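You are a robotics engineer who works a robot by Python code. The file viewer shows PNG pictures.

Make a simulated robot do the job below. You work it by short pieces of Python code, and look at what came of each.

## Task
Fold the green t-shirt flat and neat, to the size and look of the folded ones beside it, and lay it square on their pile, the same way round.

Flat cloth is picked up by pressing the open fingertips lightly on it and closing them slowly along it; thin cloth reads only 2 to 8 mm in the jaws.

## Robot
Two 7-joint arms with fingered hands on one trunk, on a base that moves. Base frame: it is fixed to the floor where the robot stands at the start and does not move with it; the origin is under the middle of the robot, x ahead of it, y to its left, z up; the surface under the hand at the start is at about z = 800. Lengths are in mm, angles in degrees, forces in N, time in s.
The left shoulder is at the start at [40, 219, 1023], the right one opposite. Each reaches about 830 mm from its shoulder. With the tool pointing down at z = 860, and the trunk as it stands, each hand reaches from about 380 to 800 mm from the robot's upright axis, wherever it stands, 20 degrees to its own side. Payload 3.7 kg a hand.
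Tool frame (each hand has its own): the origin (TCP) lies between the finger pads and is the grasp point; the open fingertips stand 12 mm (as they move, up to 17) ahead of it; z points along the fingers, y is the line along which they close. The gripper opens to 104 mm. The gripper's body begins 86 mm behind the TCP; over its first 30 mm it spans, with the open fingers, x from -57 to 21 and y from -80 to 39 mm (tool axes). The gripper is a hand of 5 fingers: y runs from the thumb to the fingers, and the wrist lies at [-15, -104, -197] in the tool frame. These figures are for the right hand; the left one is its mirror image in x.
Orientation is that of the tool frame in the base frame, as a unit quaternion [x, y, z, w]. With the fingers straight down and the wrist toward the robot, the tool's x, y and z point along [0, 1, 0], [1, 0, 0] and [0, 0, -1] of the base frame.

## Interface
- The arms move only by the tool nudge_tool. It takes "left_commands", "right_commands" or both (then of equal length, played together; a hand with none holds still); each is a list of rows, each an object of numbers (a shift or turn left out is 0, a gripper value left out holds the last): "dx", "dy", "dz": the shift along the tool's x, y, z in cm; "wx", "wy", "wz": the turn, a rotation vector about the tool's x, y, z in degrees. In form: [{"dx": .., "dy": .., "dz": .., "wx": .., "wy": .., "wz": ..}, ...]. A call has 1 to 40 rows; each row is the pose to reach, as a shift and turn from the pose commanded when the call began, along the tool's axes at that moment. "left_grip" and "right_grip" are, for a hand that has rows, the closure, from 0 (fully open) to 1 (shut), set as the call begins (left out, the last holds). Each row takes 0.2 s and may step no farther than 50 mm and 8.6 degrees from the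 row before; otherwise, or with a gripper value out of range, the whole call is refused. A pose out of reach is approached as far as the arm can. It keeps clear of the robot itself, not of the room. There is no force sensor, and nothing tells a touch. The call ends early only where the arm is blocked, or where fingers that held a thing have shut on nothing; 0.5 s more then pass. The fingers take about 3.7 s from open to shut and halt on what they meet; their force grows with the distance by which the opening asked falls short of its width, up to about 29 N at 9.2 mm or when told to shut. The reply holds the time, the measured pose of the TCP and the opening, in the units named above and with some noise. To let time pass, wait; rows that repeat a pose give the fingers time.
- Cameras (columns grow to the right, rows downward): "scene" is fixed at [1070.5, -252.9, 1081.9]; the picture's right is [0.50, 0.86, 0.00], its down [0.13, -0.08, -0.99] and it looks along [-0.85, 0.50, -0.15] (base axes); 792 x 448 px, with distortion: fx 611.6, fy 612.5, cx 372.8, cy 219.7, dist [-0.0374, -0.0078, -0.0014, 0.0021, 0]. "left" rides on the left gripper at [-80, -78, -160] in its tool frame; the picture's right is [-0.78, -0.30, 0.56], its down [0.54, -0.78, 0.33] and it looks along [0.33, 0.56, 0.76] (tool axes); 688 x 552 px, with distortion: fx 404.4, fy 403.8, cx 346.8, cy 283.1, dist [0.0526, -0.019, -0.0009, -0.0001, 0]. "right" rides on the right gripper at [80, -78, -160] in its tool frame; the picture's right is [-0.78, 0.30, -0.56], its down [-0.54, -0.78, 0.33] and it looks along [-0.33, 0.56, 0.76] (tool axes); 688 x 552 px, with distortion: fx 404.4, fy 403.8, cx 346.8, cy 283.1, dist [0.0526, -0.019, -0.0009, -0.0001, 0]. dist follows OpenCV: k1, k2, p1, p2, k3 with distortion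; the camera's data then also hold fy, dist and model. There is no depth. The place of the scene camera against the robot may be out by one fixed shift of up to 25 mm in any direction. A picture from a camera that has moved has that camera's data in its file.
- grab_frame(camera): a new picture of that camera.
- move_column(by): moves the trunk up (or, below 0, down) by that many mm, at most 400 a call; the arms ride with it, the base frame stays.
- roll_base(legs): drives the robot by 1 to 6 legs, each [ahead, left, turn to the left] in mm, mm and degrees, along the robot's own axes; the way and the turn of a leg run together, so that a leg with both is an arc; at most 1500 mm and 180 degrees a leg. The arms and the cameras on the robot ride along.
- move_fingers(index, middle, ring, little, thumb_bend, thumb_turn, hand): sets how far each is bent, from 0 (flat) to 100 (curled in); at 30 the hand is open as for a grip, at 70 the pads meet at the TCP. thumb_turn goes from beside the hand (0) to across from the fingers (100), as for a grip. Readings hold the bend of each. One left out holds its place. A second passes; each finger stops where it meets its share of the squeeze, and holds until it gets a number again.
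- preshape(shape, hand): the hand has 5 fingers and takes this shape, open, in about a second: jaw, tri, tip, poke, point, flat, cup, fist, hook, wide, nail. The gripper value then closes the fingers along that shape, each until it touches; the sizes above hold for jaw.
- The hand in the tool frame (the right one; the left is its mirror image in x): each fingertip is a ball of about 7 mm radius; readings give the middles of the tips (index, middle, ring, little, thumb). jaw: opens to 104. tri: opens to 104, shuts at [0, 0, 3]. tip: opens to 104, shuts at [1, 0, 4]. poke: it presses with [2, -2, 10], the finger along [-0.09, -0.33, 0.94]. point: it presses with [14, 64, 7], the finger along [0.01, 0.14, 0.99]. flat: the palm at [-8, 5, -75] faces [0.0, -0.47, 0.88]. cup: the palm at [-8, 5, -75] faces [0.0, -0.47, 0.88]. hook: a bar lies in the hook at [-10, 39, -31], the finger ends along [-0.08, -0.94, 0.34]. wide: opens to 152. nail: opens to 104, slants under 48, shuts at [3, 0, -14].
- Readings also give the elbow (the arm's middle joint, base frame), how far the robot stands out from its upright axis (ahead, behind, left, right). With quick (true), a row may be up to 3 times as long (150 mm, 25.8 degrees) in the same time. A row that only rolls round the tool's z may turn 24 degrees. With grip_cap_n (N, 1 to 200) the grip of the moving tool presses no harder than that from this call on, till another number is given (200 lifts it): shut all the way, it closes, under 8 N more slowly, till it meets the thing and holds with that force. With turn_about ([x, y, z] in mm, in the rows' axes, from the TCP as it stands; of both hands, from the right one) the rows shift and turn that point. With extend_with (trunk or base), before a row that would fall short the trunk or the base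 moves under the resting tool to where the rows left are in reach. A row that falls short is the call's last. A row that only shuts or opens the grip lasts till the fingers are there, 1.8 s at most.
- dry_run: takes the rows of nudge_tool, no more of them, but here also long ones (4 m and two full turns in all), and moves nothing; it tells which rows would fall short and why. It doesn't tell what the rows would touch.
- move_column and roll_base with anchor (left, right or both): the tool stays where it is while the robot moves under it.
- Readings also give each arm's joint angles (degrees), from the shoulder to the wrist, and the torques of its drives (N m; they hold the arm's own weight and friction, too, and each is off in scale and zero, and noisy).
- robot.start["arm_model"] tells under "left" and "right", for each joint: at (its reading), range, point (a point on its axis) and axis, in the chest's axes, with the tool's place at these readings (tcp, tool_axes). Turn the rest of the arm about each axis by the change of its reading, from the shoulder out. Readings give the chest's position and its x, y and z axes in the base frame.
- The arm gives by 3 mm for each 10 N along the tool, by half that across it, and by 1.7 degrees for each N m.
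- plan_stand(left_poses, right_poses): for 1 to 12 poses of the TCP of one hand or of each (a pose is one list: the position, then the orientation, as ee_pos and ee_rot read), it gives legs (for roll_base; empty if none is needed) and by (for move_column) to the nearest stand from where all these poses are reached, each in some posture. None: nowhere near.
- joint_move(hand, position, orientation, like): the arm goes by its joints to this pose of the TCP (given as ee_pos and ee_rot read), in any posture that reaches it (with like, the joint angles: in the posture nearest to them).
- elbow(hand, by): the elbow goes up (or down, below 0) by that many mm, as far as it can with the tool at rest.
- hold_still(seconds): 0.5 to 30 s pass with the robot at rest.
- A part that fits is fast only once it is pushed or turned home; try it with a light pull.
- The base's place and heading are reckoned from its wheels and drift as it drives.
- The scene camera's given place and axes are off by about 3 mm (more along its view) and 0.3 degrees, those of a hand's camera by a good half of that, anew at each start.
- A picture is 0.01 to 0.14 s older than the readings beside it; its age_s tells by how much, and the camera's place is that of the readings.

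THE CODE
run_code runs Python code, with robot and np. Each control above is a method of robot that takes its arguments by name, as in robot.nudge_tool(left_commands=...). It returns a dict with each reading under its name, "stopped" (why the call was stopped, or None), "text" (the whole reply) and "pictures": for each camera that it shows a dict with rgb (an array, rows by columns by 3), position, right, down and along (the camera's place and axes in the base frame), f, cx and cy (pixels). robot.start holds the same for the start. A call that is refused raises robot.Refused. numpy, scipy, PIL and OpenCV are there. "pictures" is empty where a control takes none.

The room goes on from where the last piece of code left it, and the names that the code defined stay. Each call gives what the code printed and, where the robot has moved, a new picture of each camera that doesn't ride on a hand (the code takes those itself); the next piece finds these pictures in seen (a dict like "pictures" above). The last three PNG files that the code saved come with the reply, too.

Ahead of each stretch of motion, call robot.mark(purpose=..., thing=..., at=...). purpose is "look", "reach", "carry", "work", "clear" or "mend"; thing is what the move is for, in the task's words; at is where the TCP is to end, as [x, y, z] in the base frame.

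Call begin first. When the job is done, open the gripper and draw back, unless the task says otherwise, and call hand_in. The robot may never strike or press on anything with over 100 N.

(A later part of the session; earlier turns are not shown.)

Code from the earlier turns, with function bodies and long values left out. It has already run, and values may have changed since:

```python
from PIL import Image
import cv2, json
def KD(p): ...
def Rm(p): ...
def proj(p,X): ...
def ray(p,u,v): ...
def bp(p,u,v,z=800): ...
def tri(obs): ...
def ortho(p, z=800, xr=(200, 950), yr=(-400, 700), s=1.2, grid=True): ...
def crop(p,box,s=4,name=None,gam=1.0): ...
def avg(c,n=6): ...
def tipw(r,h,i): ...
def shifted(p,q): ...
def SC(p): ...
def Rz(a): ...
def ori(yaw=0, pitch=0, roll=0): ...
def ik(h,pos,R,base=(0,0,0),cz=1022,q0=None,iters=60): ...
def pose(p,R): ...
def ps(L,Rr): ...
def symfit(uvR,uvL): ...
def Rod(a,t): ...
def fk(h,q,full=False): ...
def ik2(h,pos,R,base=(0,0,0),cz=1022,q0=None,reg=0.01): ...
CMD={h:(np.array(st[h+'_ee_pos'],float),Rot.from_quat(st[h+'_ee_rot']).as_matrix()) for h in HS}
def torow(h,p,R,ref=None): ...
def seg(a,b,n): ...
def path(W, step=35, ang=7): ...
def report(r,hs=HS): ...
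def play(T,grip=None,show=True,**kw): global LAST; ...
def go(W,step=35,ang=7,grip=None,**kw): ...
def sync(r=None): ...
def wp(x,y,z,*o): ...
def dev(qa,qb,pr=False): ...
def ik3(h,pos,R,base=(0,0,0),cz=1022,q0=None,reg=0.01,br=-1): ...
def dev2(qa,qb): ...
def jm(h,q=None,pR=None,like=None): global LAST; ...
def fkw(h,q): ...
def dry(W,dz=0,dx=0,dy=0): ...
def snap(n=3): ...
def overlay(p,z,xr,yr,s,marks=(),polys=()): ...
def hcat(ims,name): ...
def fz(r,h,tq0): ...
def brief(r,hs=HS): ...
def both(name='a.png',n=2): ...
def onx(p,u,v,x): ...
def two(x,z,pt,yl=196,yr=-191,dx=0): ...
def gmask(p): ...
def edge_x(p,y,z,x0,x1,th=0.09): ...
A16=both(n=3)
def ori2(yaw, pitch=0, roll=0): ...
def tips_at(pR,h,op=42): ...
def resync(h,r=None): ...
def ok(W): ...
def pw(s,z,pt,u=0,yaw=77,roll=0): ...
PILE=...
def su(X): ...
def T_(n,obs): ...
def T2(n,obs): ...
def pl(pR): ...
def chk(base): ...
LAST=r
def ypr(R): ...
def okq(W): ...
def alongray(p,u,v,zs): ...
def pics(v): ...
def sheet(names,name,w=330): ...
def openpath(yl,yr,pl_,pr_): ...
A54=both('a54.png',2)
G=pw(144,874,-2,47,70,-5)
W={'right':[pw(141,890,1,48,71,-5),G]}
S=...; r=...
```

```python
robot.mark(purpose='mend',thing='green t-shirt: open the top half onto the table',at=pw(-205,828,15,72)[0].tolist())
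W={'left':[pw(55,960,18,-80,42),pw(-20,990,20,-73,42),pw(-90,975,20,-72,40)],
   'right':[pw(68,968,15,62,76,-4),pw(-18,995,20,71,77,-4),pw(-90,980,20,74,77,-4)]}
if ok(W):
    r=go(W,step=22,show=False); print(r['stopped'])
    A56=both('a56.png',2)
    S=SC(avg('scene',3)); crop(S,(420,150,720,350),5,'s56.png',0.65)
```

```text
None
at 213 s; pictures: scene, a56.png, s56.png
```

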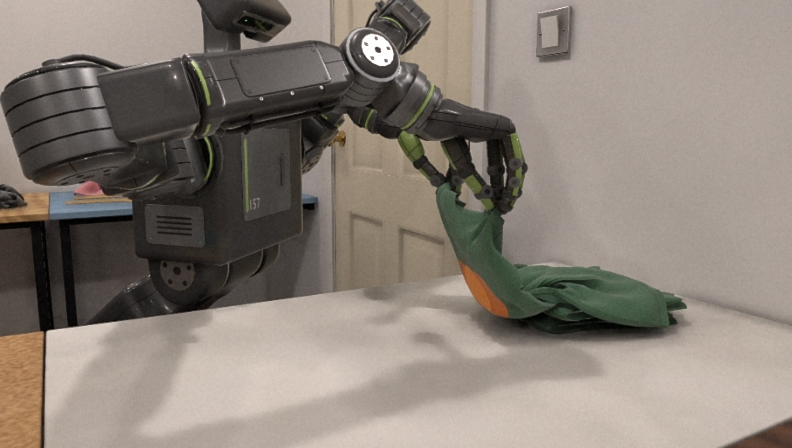

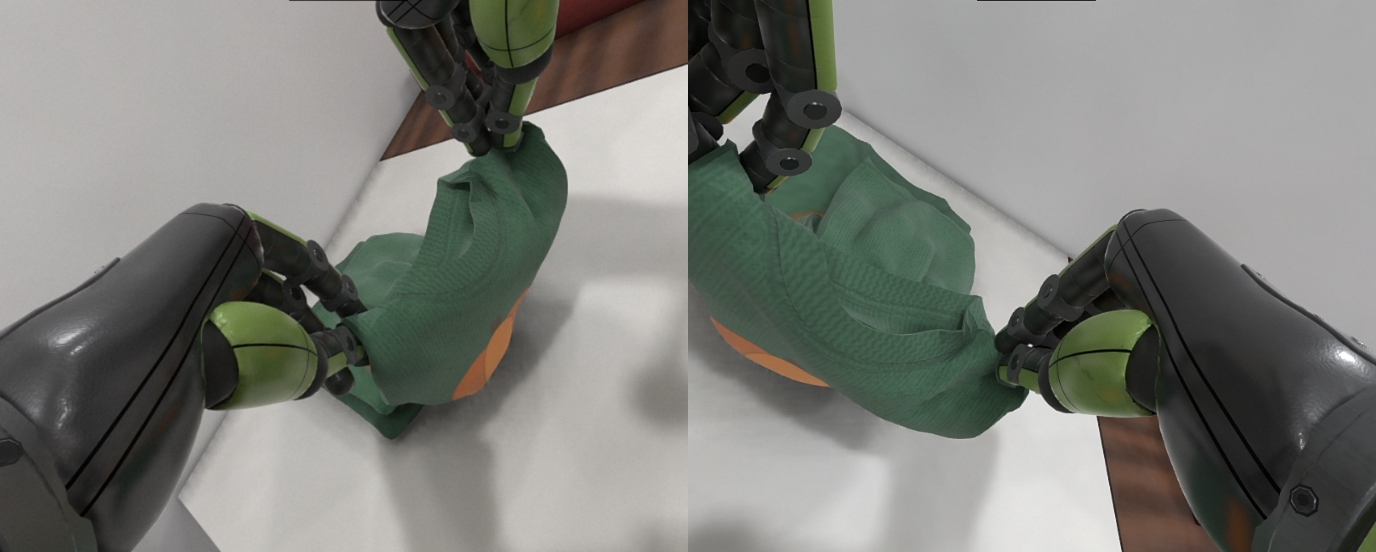

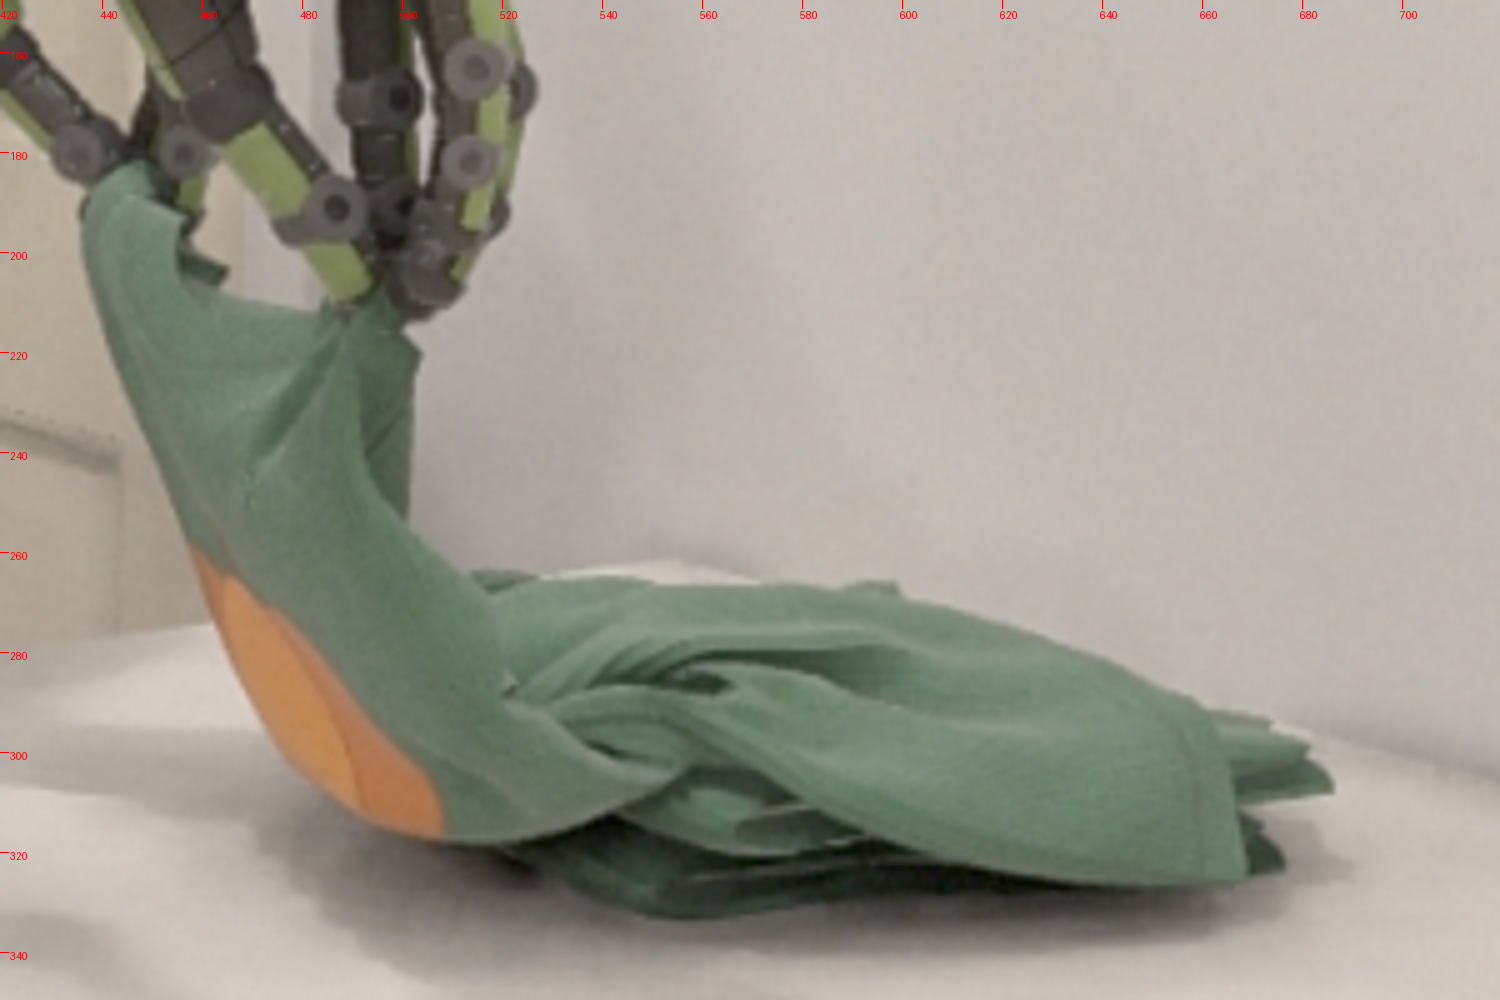

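```python
W={'left':[pw(-165,925,22,-72,36),pw(-215,865,25,-72,32),pw(-235,828,25,-72,30)],
   'right':[pw(-165,930,22,74,76,-4),pw(-215,870,25,76,75,-4),pw(-235,833,25,76,74,-4)]}
if ok(W):
    r=go(W,step=22,show=False); print(r['stopped'],r['left_elbow'],r['left_joint angles'],r['right_joint angles'])
    A57=both('a57.png',2)
    S=SC(avg('scene',3)); crop(S,(320,200,720,380),4,'s57.png',0.65)
```

```text
left hand would fall short: row 2, 3 (row 2: the arm would meet the robot's body; short by 9.0 mm and 1.0 degrees; the last pose is in reach with the trunk moved by 150.0 mm; with extend_with the robot looks for a place
at 213 s; pictures: scene
```

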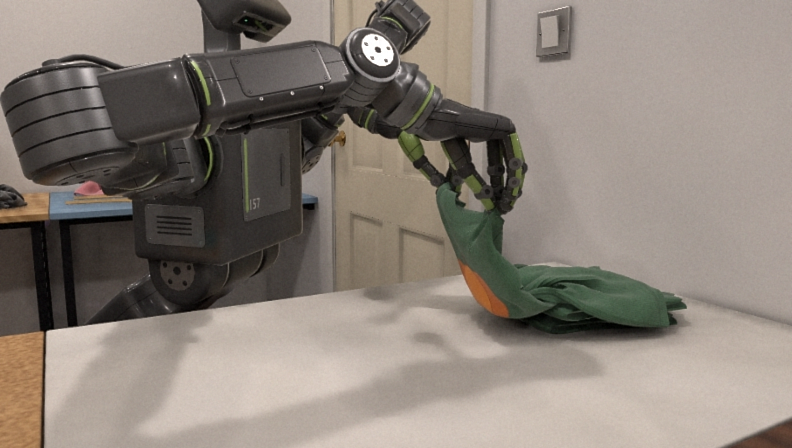

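```python
for (yl,pl_,rl,se) in [(30,10,0,-235),(20,8,0,-235),(15,5,0,-235),(20,8,0,-220),(10,0,0,-235),(20,8,-15,-235),(20,8,15,-235)]:
    W={'left':[pw(-165,925,15,-72,(yl+40)/2,rl/2),pw(se+20,865,pl_,-72,yl,rl),pw(se,826,pl_,-72,yl,rl)],
       'right':[pw(-165,930,20,74,76,-4),pw(se+20,870,20,76,75,-4),pw(se,832,20,76,74,-4)]}
    print(yl,pl_,rl,se,okq(W))
```

```text
30 10 0 -235 True
20 8 0 -235 True
15 5 0 -235 True
20 8 0 -220 True
10 0 0 -235 True
20 8 -15 -235 True
20 8 15 -235 True
at 213 s; pictures: scene
```

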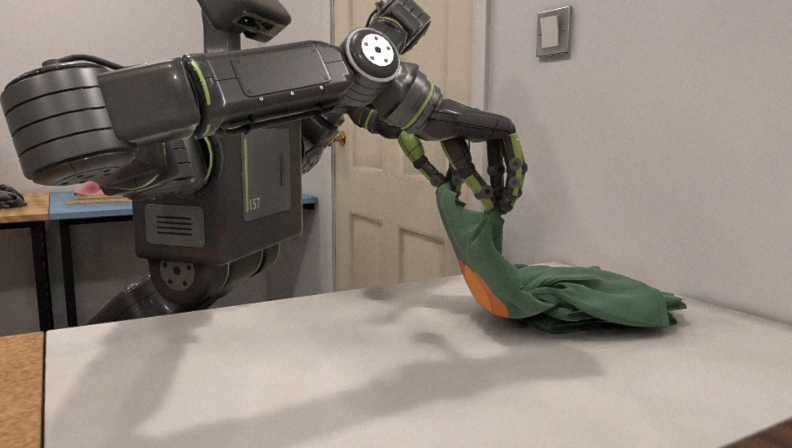

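```python
W={'left':[pw(-165,925,15,-72,35),pw(-215,868,10,-72,30),pw(-235,832,10,-72,30)],
   'right':[pw(-165,930,20,74,76,-4),pw(-215,873,20,76,75,-4),pw(-235,837,20,76,74,-4)]}
if ok(W):
    r=go(W,step=22,show=False); print(r['stopped'],r['left_elbow'],r['left_joint angles'],r['right_joint angles'])
    A57=both('a57.png',2)
    S=SC(avg('scene',3)); crop(S,(320,200,720,380),4,'s57.png',0.65)
```

```text
None [200.0, 355.1, 1070.8] [99.4, -13.3, -96.7, 120.3, 53.3, -102.8, 120.7] [93.7, 97.9, -102.2, 140.7, -120.9, 31.3, -156.0]
at 217 s; pictures: scene, a57.png, s57.png
```

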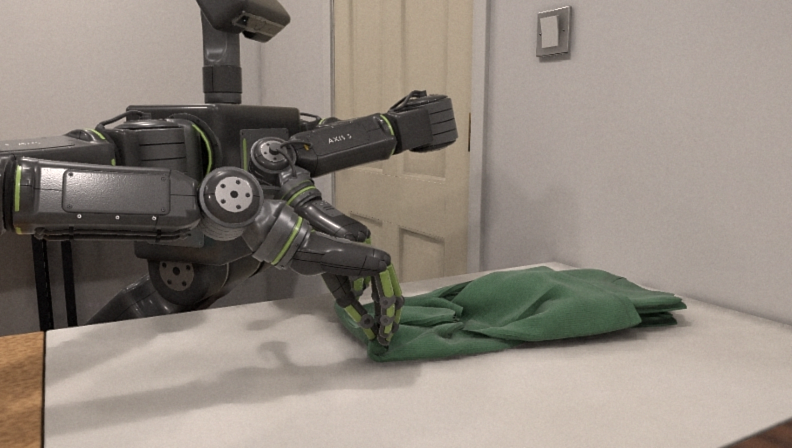

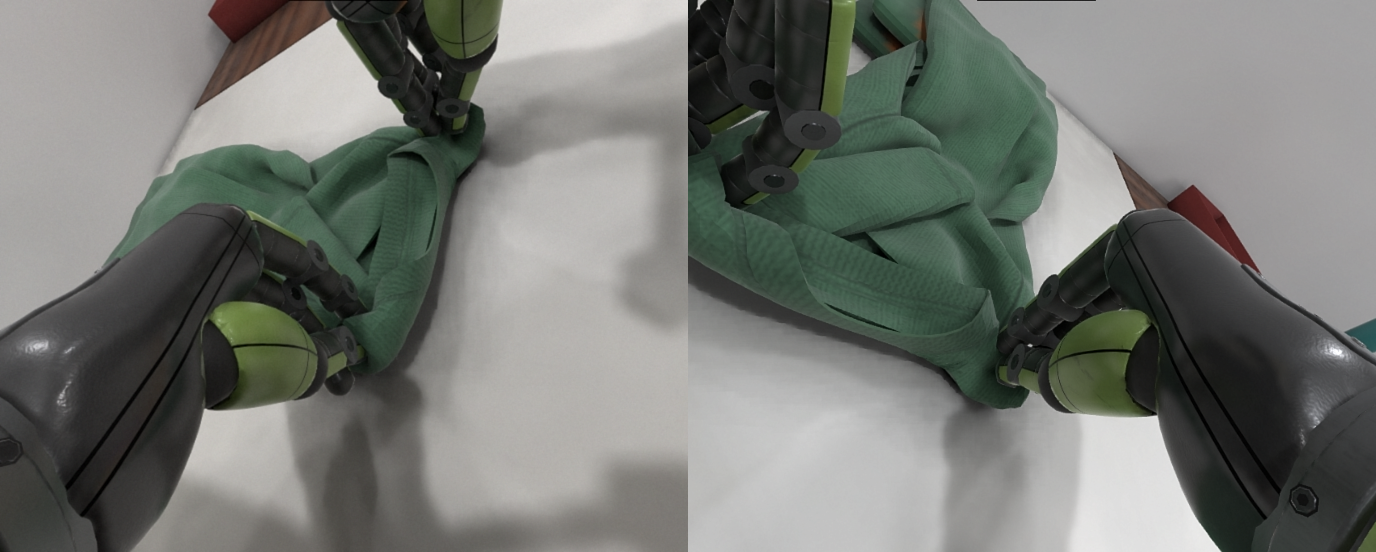

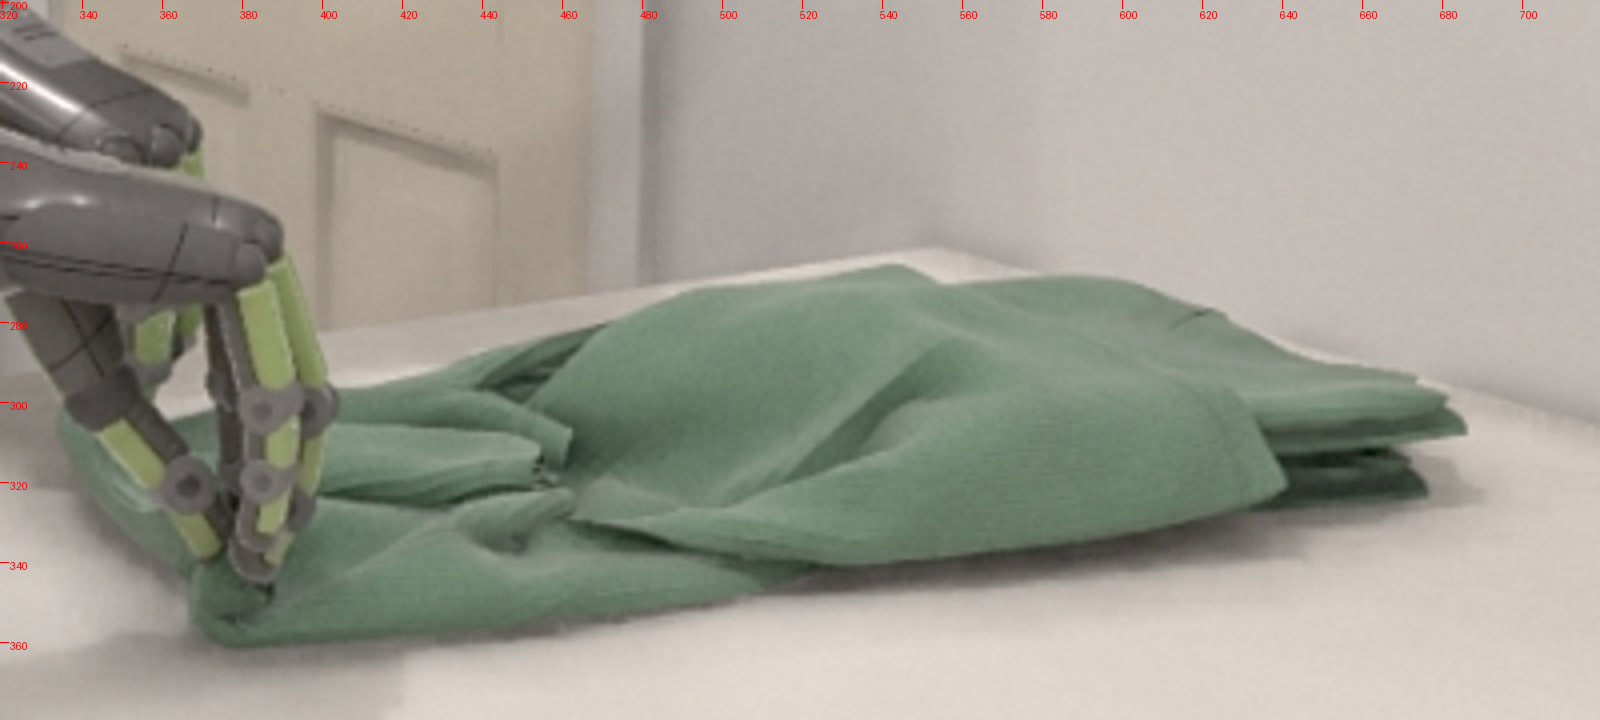

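```python
W0={'left':[pw(-246,824,8,-74,28)],'right':[pw(-248,828,20,78,74,-4)]}
W={'left':[pw(-243,880,8,-78,28),pw(-110,1010,8,-95,35)],'right':[pw(-245,885,18,82,74,-4),pw(-110,1020,10,110,70,-6)]}
if ok({h:W0[h]+W[h] for h in W}):
    r=go(W0,step=10,show=False)
    r=play({h:[CMD[h]]*6 for h in W},grip=0.6,show=False); print(r['left_opening'],r['right_opening'])
    r=go(W,step=[15,30],show=False); print(r['stopped'],r['left_elbow'],r['left_joint angles'],r['right_joint angles'])
    A58=both('a58.png',3)
    S=SC(avg('scene',3)); crop(S,(320,200,720,380),4,'s58.png',0.65)
```

```text
42.8 40.6
None [82.9, 441.0, 1182.9] [120.0, 12.7, -82.0, 115.4, 78.0, -95.5, 95.9] [111.9, 60.1, -83.2, 109.7, -94.7, 69.2, -156.3]
at 224 s; pictures: scene, a58.png, s58.png
```

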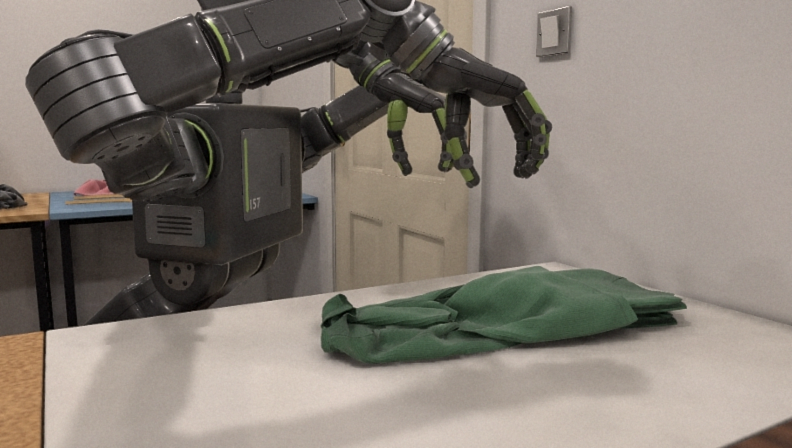

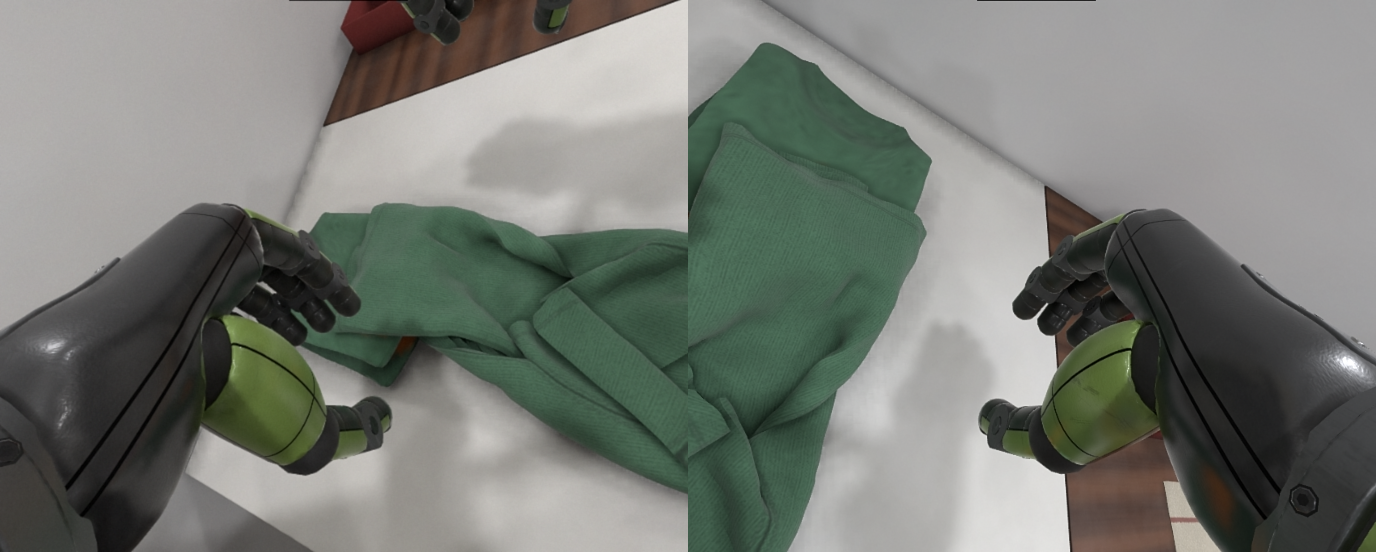

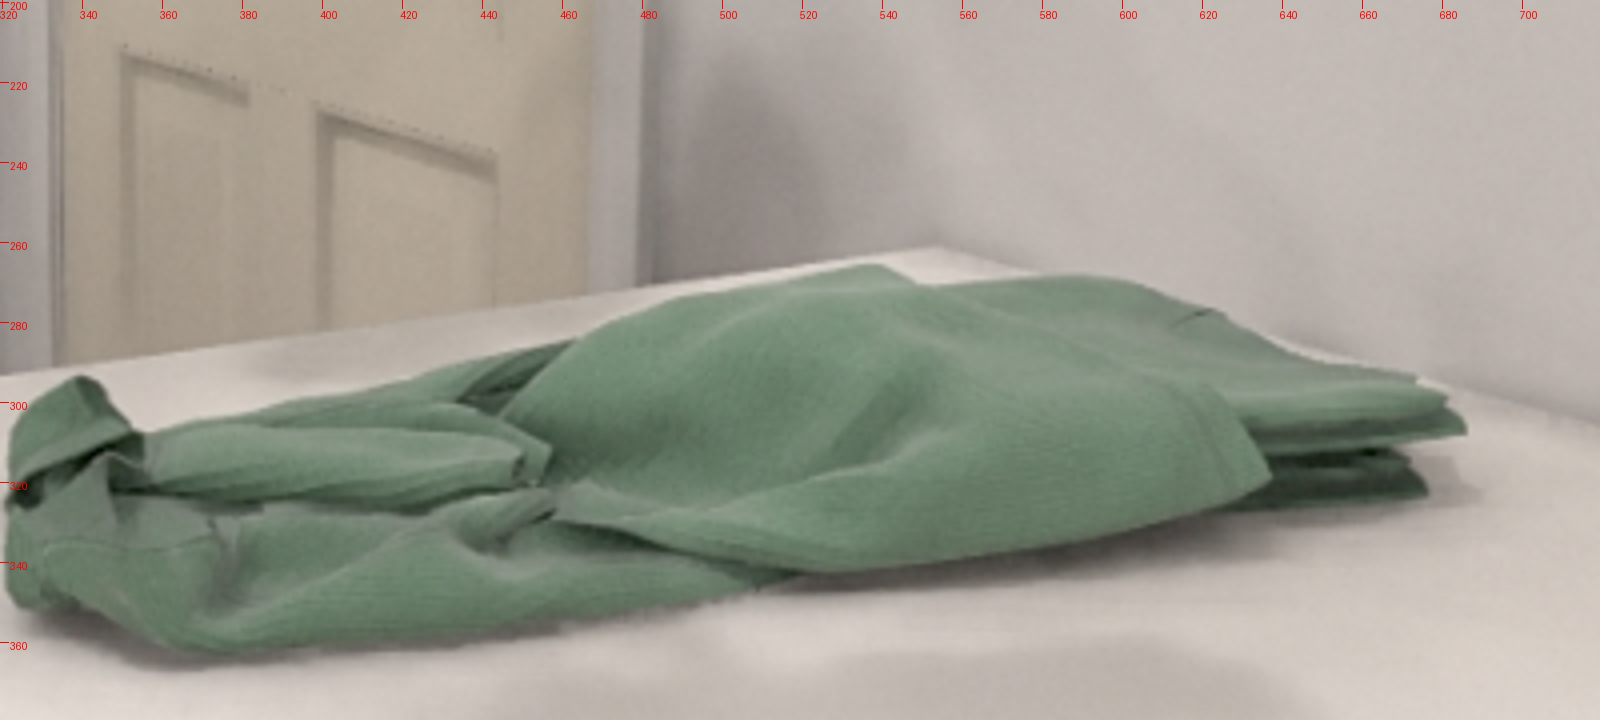

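```python
L=avg('left',5); R_=avg('right',5); A58={'left':L,'right':R_}
crop(L,(290,180,688,510),4,'l58.png',0.55)
crop(R_,(0,20,260,552),3,'r58.png',0.55)
def enh(im):
    a=np.array(im).astype(float); g=a[...,1]; b=cv2.GaussianBlur(g,(0,0),25); k=np.clip(128+(g-b)*6+(b-b.mean())*0.6,0,255); return Image.fromarray(k.astype(np.uint8)).convert('RGB')
hcat([overlay(L,825,(300,680),(80,580),2,polys=[PILE]),overlay(R_,825,(300,680),(80,580),2,polys=[PILE])],'o58.png')
```

```text
at 224 s; pictures: l58.png, r58.png, o58.png
```

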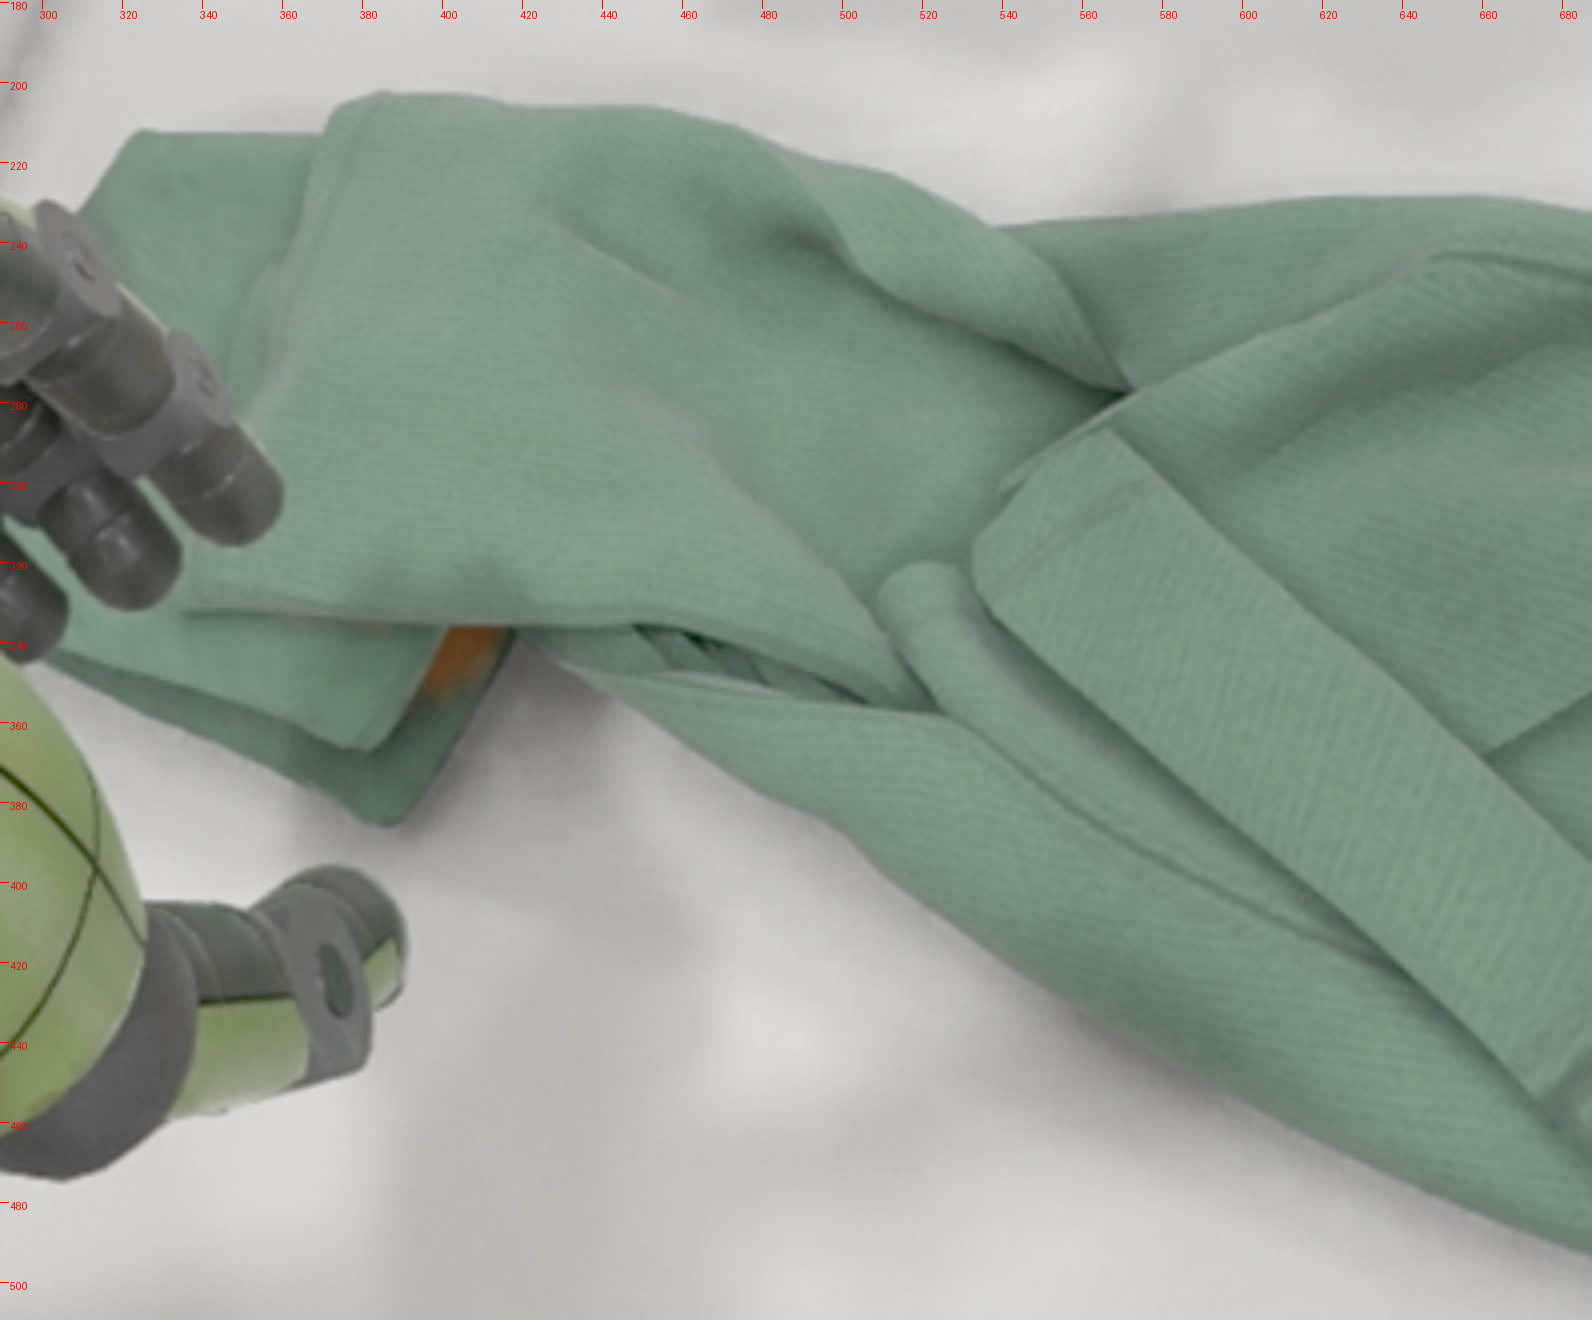

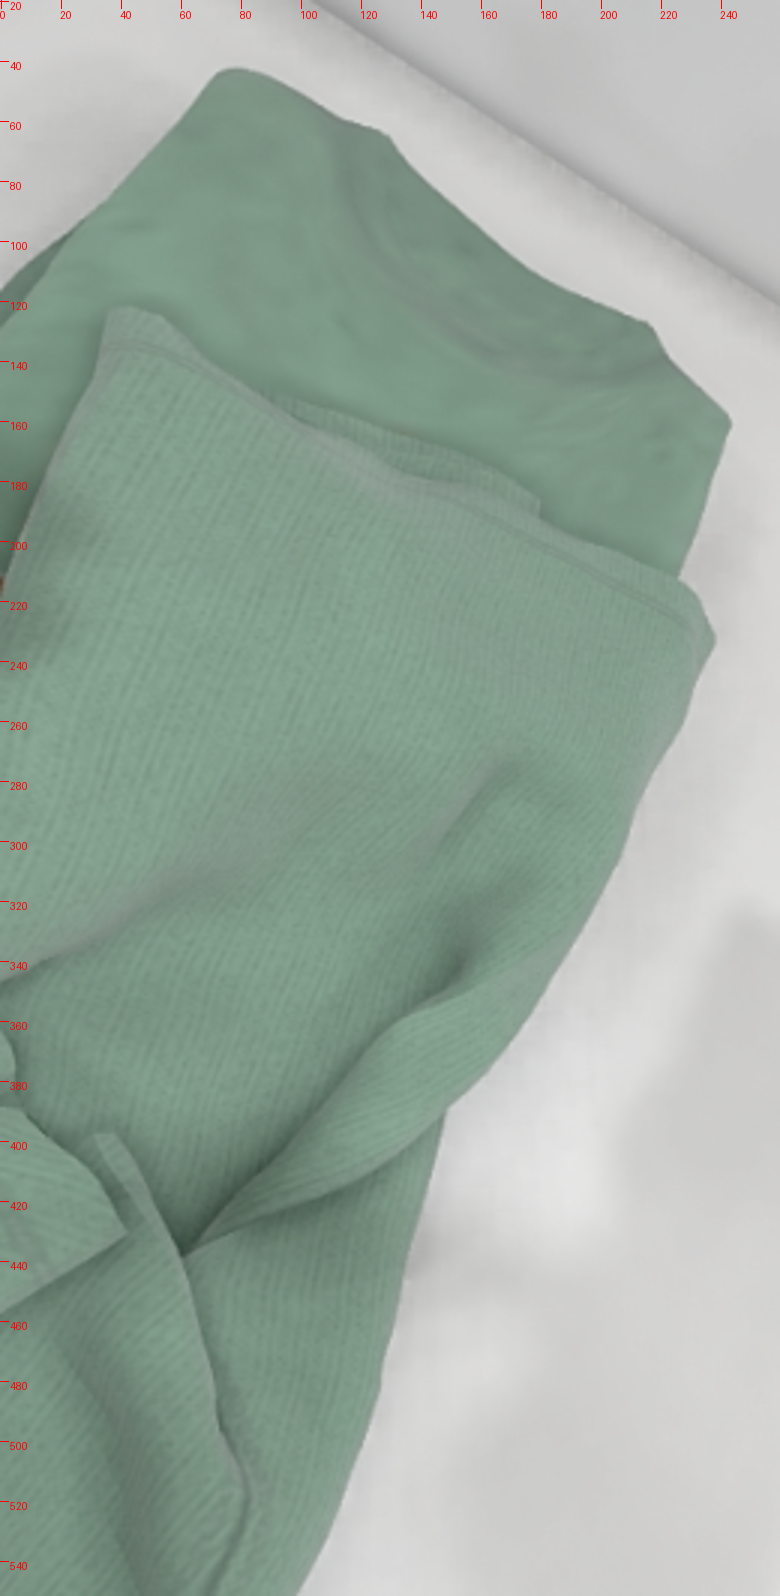

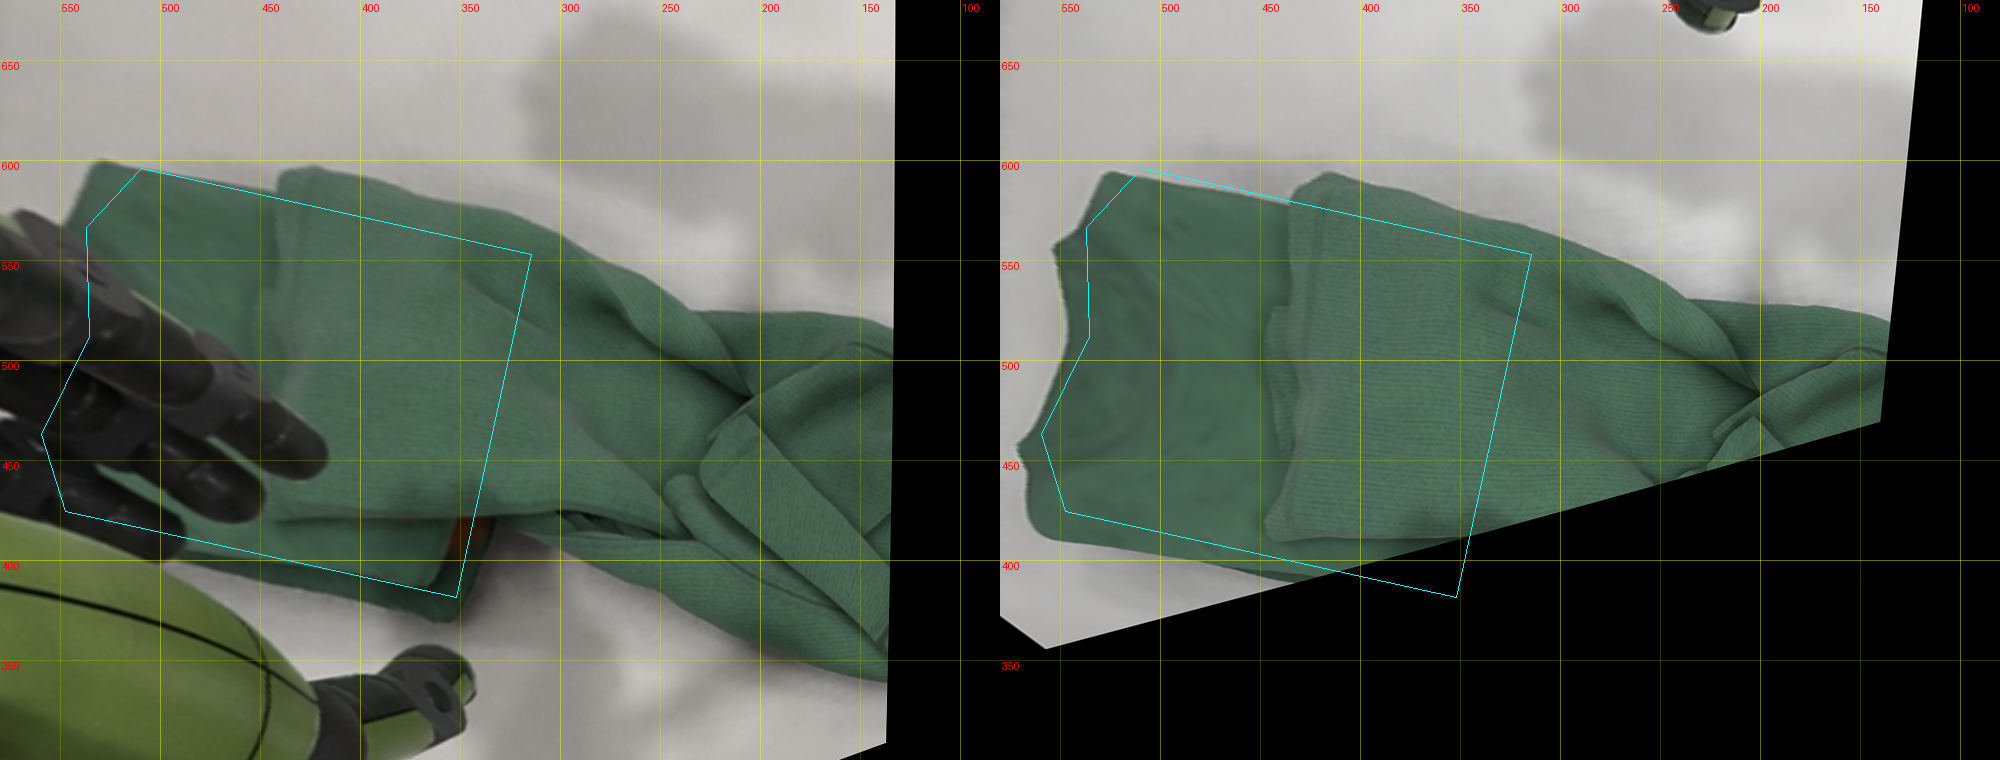

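```python
S=SC(avg('scene',4))
T2('near hem fold corner',[(L,336,331),(R_,38,123)])
T2('near hem fold corner S',[(S,537,266),(R_,38,123)])
T2('under corner',[(L,357,246),(R_,180,187)])
T2('far hem corner',[(L,385,203),(R_,238,232)])
T2('far hem corner S',[(S,636,319),(R_,238,232)])
T2('far armpit',[(L,573,278),(R_,61,438)])
T2('near cuff corner',[(L,567,287),(R_,42,431)])
T2('far cuff corner',[(L,541,301),(R_,33,398)])
T2('pile far shoulder',[(L,324,212),(R_,243,161)])
T2('pile near fold corner',[(L,381,367),(S,497,283)])
for n in ['A1','A2','A16']:
    v=globals()[n]; 
ims=[overlay(robot.start['pictures']['right'],800,(225,800),(-320,300),1.5),overlay(robot.start['pictures']['left'],800,(225,800),(-320,300),1.5)]
hcat(ims,'o0.png')
hcat([overlay(A16['left'],805,(350,750),(-280,320),1.6),overlay(A16['right'],805,(350,750),(-280,320),1.6)],'o16.png')
```

```text
near hem fold corner [ 64. -71. 855.] [array([-0.8, -0.2]), array([-0.3,  1.1])]
near hem fold corner S [ 66. -71. 854.] [array([ 0.2, -0.1]), array([-0.4,  0.2])]
under corner [ 99.  34. 846.] [array([1.3, 0.2]), array([ 0.5, -1.6])]
far hem corner [106. 106. 827.] [array([1.5, 0.2]), array([ 0.5, -1.7])]
far hem corner S [104. 106. 824.] [array([ 1.3, -1.1]), array([-1.5,  1.2])]
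far armpit [-127.   45.  820.] [array([ 2.9, -0.3]), array([ 0.4, -3.4])]
near cuff corner [-128.   33.  829.] [array([ 2.7, -0.2]), array([ 0.5, -3.1])]
far cuff corner [-109.   20.  820.] [array([ 1.8, -0.1]), array([ 0.4, -2.2])]
pile far shoulder [197.  80. 839.] [array([1.4, 0.3]), array([ 0.6, -1.6])]
pile near fold corner [  8. -86. 829.] [array([1.5, 1.2]), array([ 1. , -0.7])]
at 224 s; pictures: o0.png, o16.png
```

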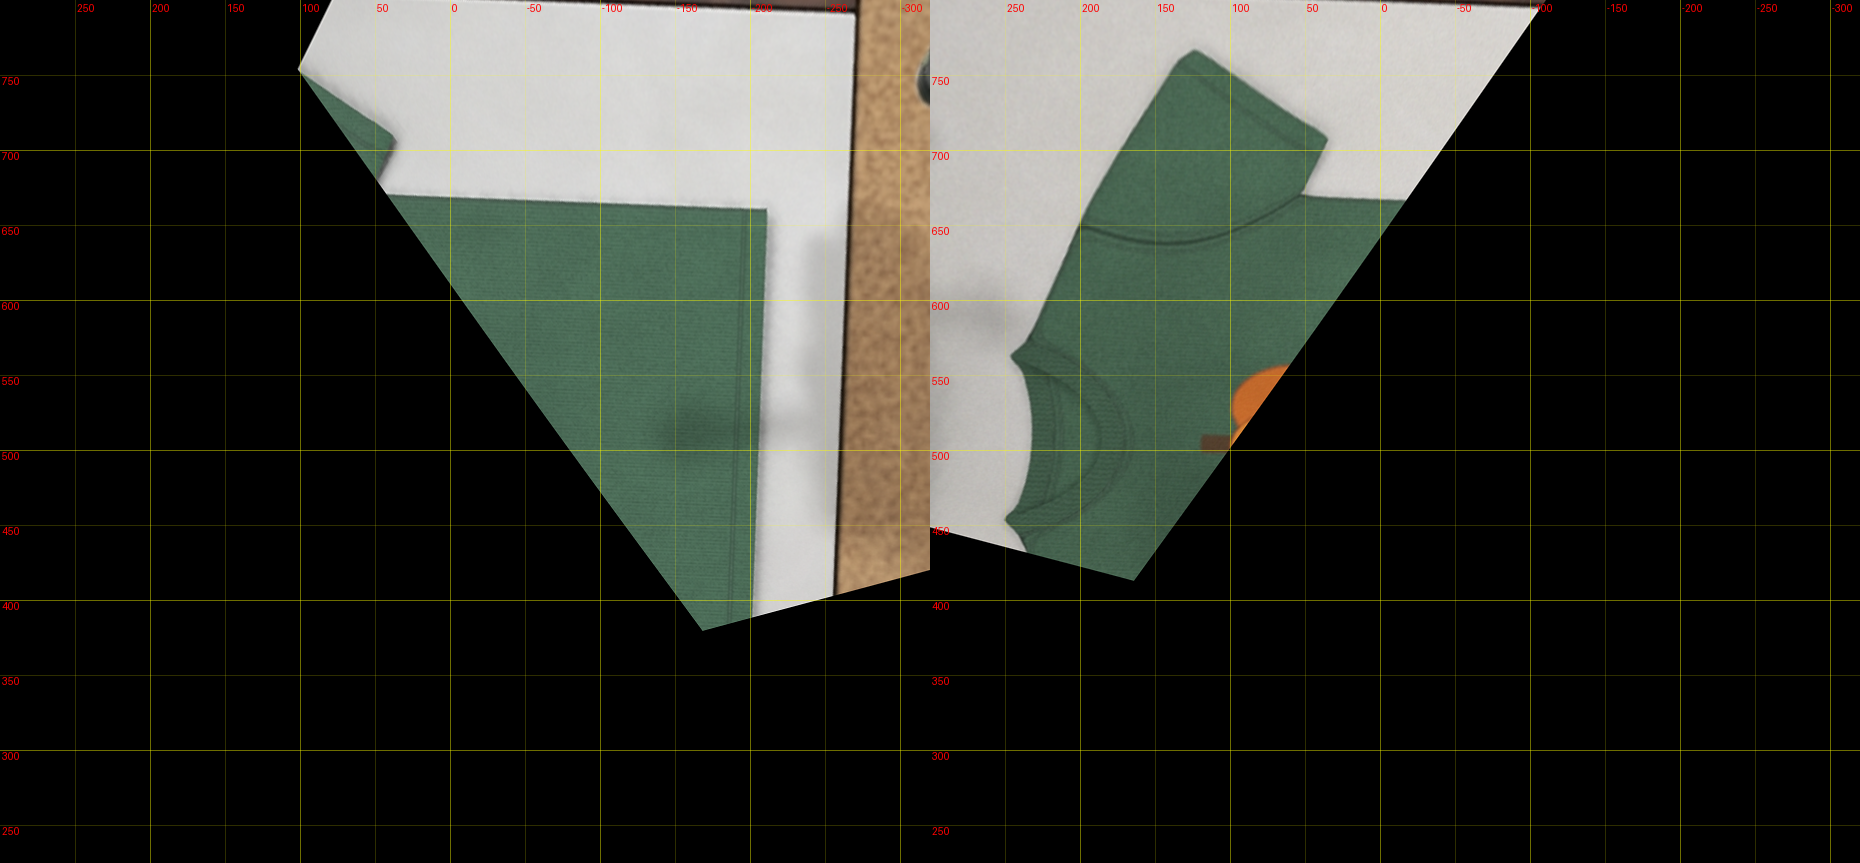

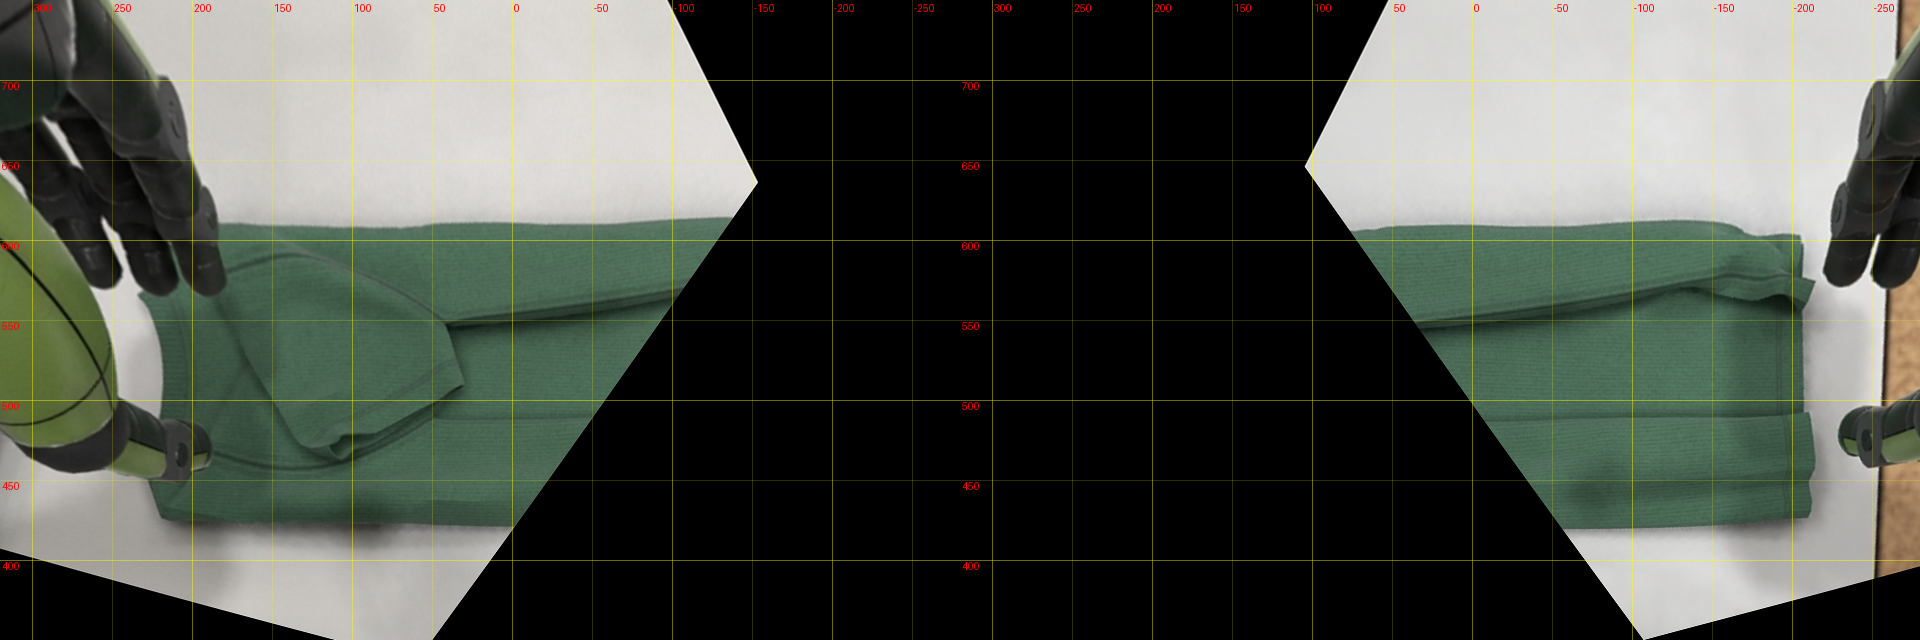

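```python
G=pw(50,859,18,-65,15)
print([su(t).tolist() for t in tips_at(G,'left',43)])
robot.mark(purpose='mend',thing='green t-shirt, pleat in the hem half',at=G[0].tolist())
W={'left':[pw(30,905,16,-75,18),G],'right':[pw(-20,1000,10,135,70,-6),pw(20,985,10,140,70,-6)]}
if ok(W):
    r=go(W,step=[30,12],show=False); print(r['left_ee_pos'])
    A59=both('a59.png',2)
    r=play({'left':[G]*9},grip=1,show=False); print(r['left_ee_pos'],r['left_fingertips'])
    r=go({'left':[pw(50,900,18,-60,15),pw(50,955,18,-55,15)]},step=15,show=False)
    A60=both('a60.png',2)
    S=SC(avg('scene',3)); crop(S,(400,170,720,370),5,'s60.png',0.65)
```

```text
[[58.0, -37.0, 864.0], [73.0, -45.0, 864.0], [87.0, -52.0, 868.0], [100.0, -61.0, 880.0], [38.0, -89.0, 847.0]]
[412.2, 399.1, 861.2]
[412.4, 398.6, 860.9] [[-6.5, 1.3, 4.0], [12.6, 0.1, 4.5], [28.0, 0.2, 0.5], [41.6, 1.9, -12.1], [2.3, 0.6, 2.3]]
at 233 s; pictures: scene, a59.png, a60.png, s60.png
```

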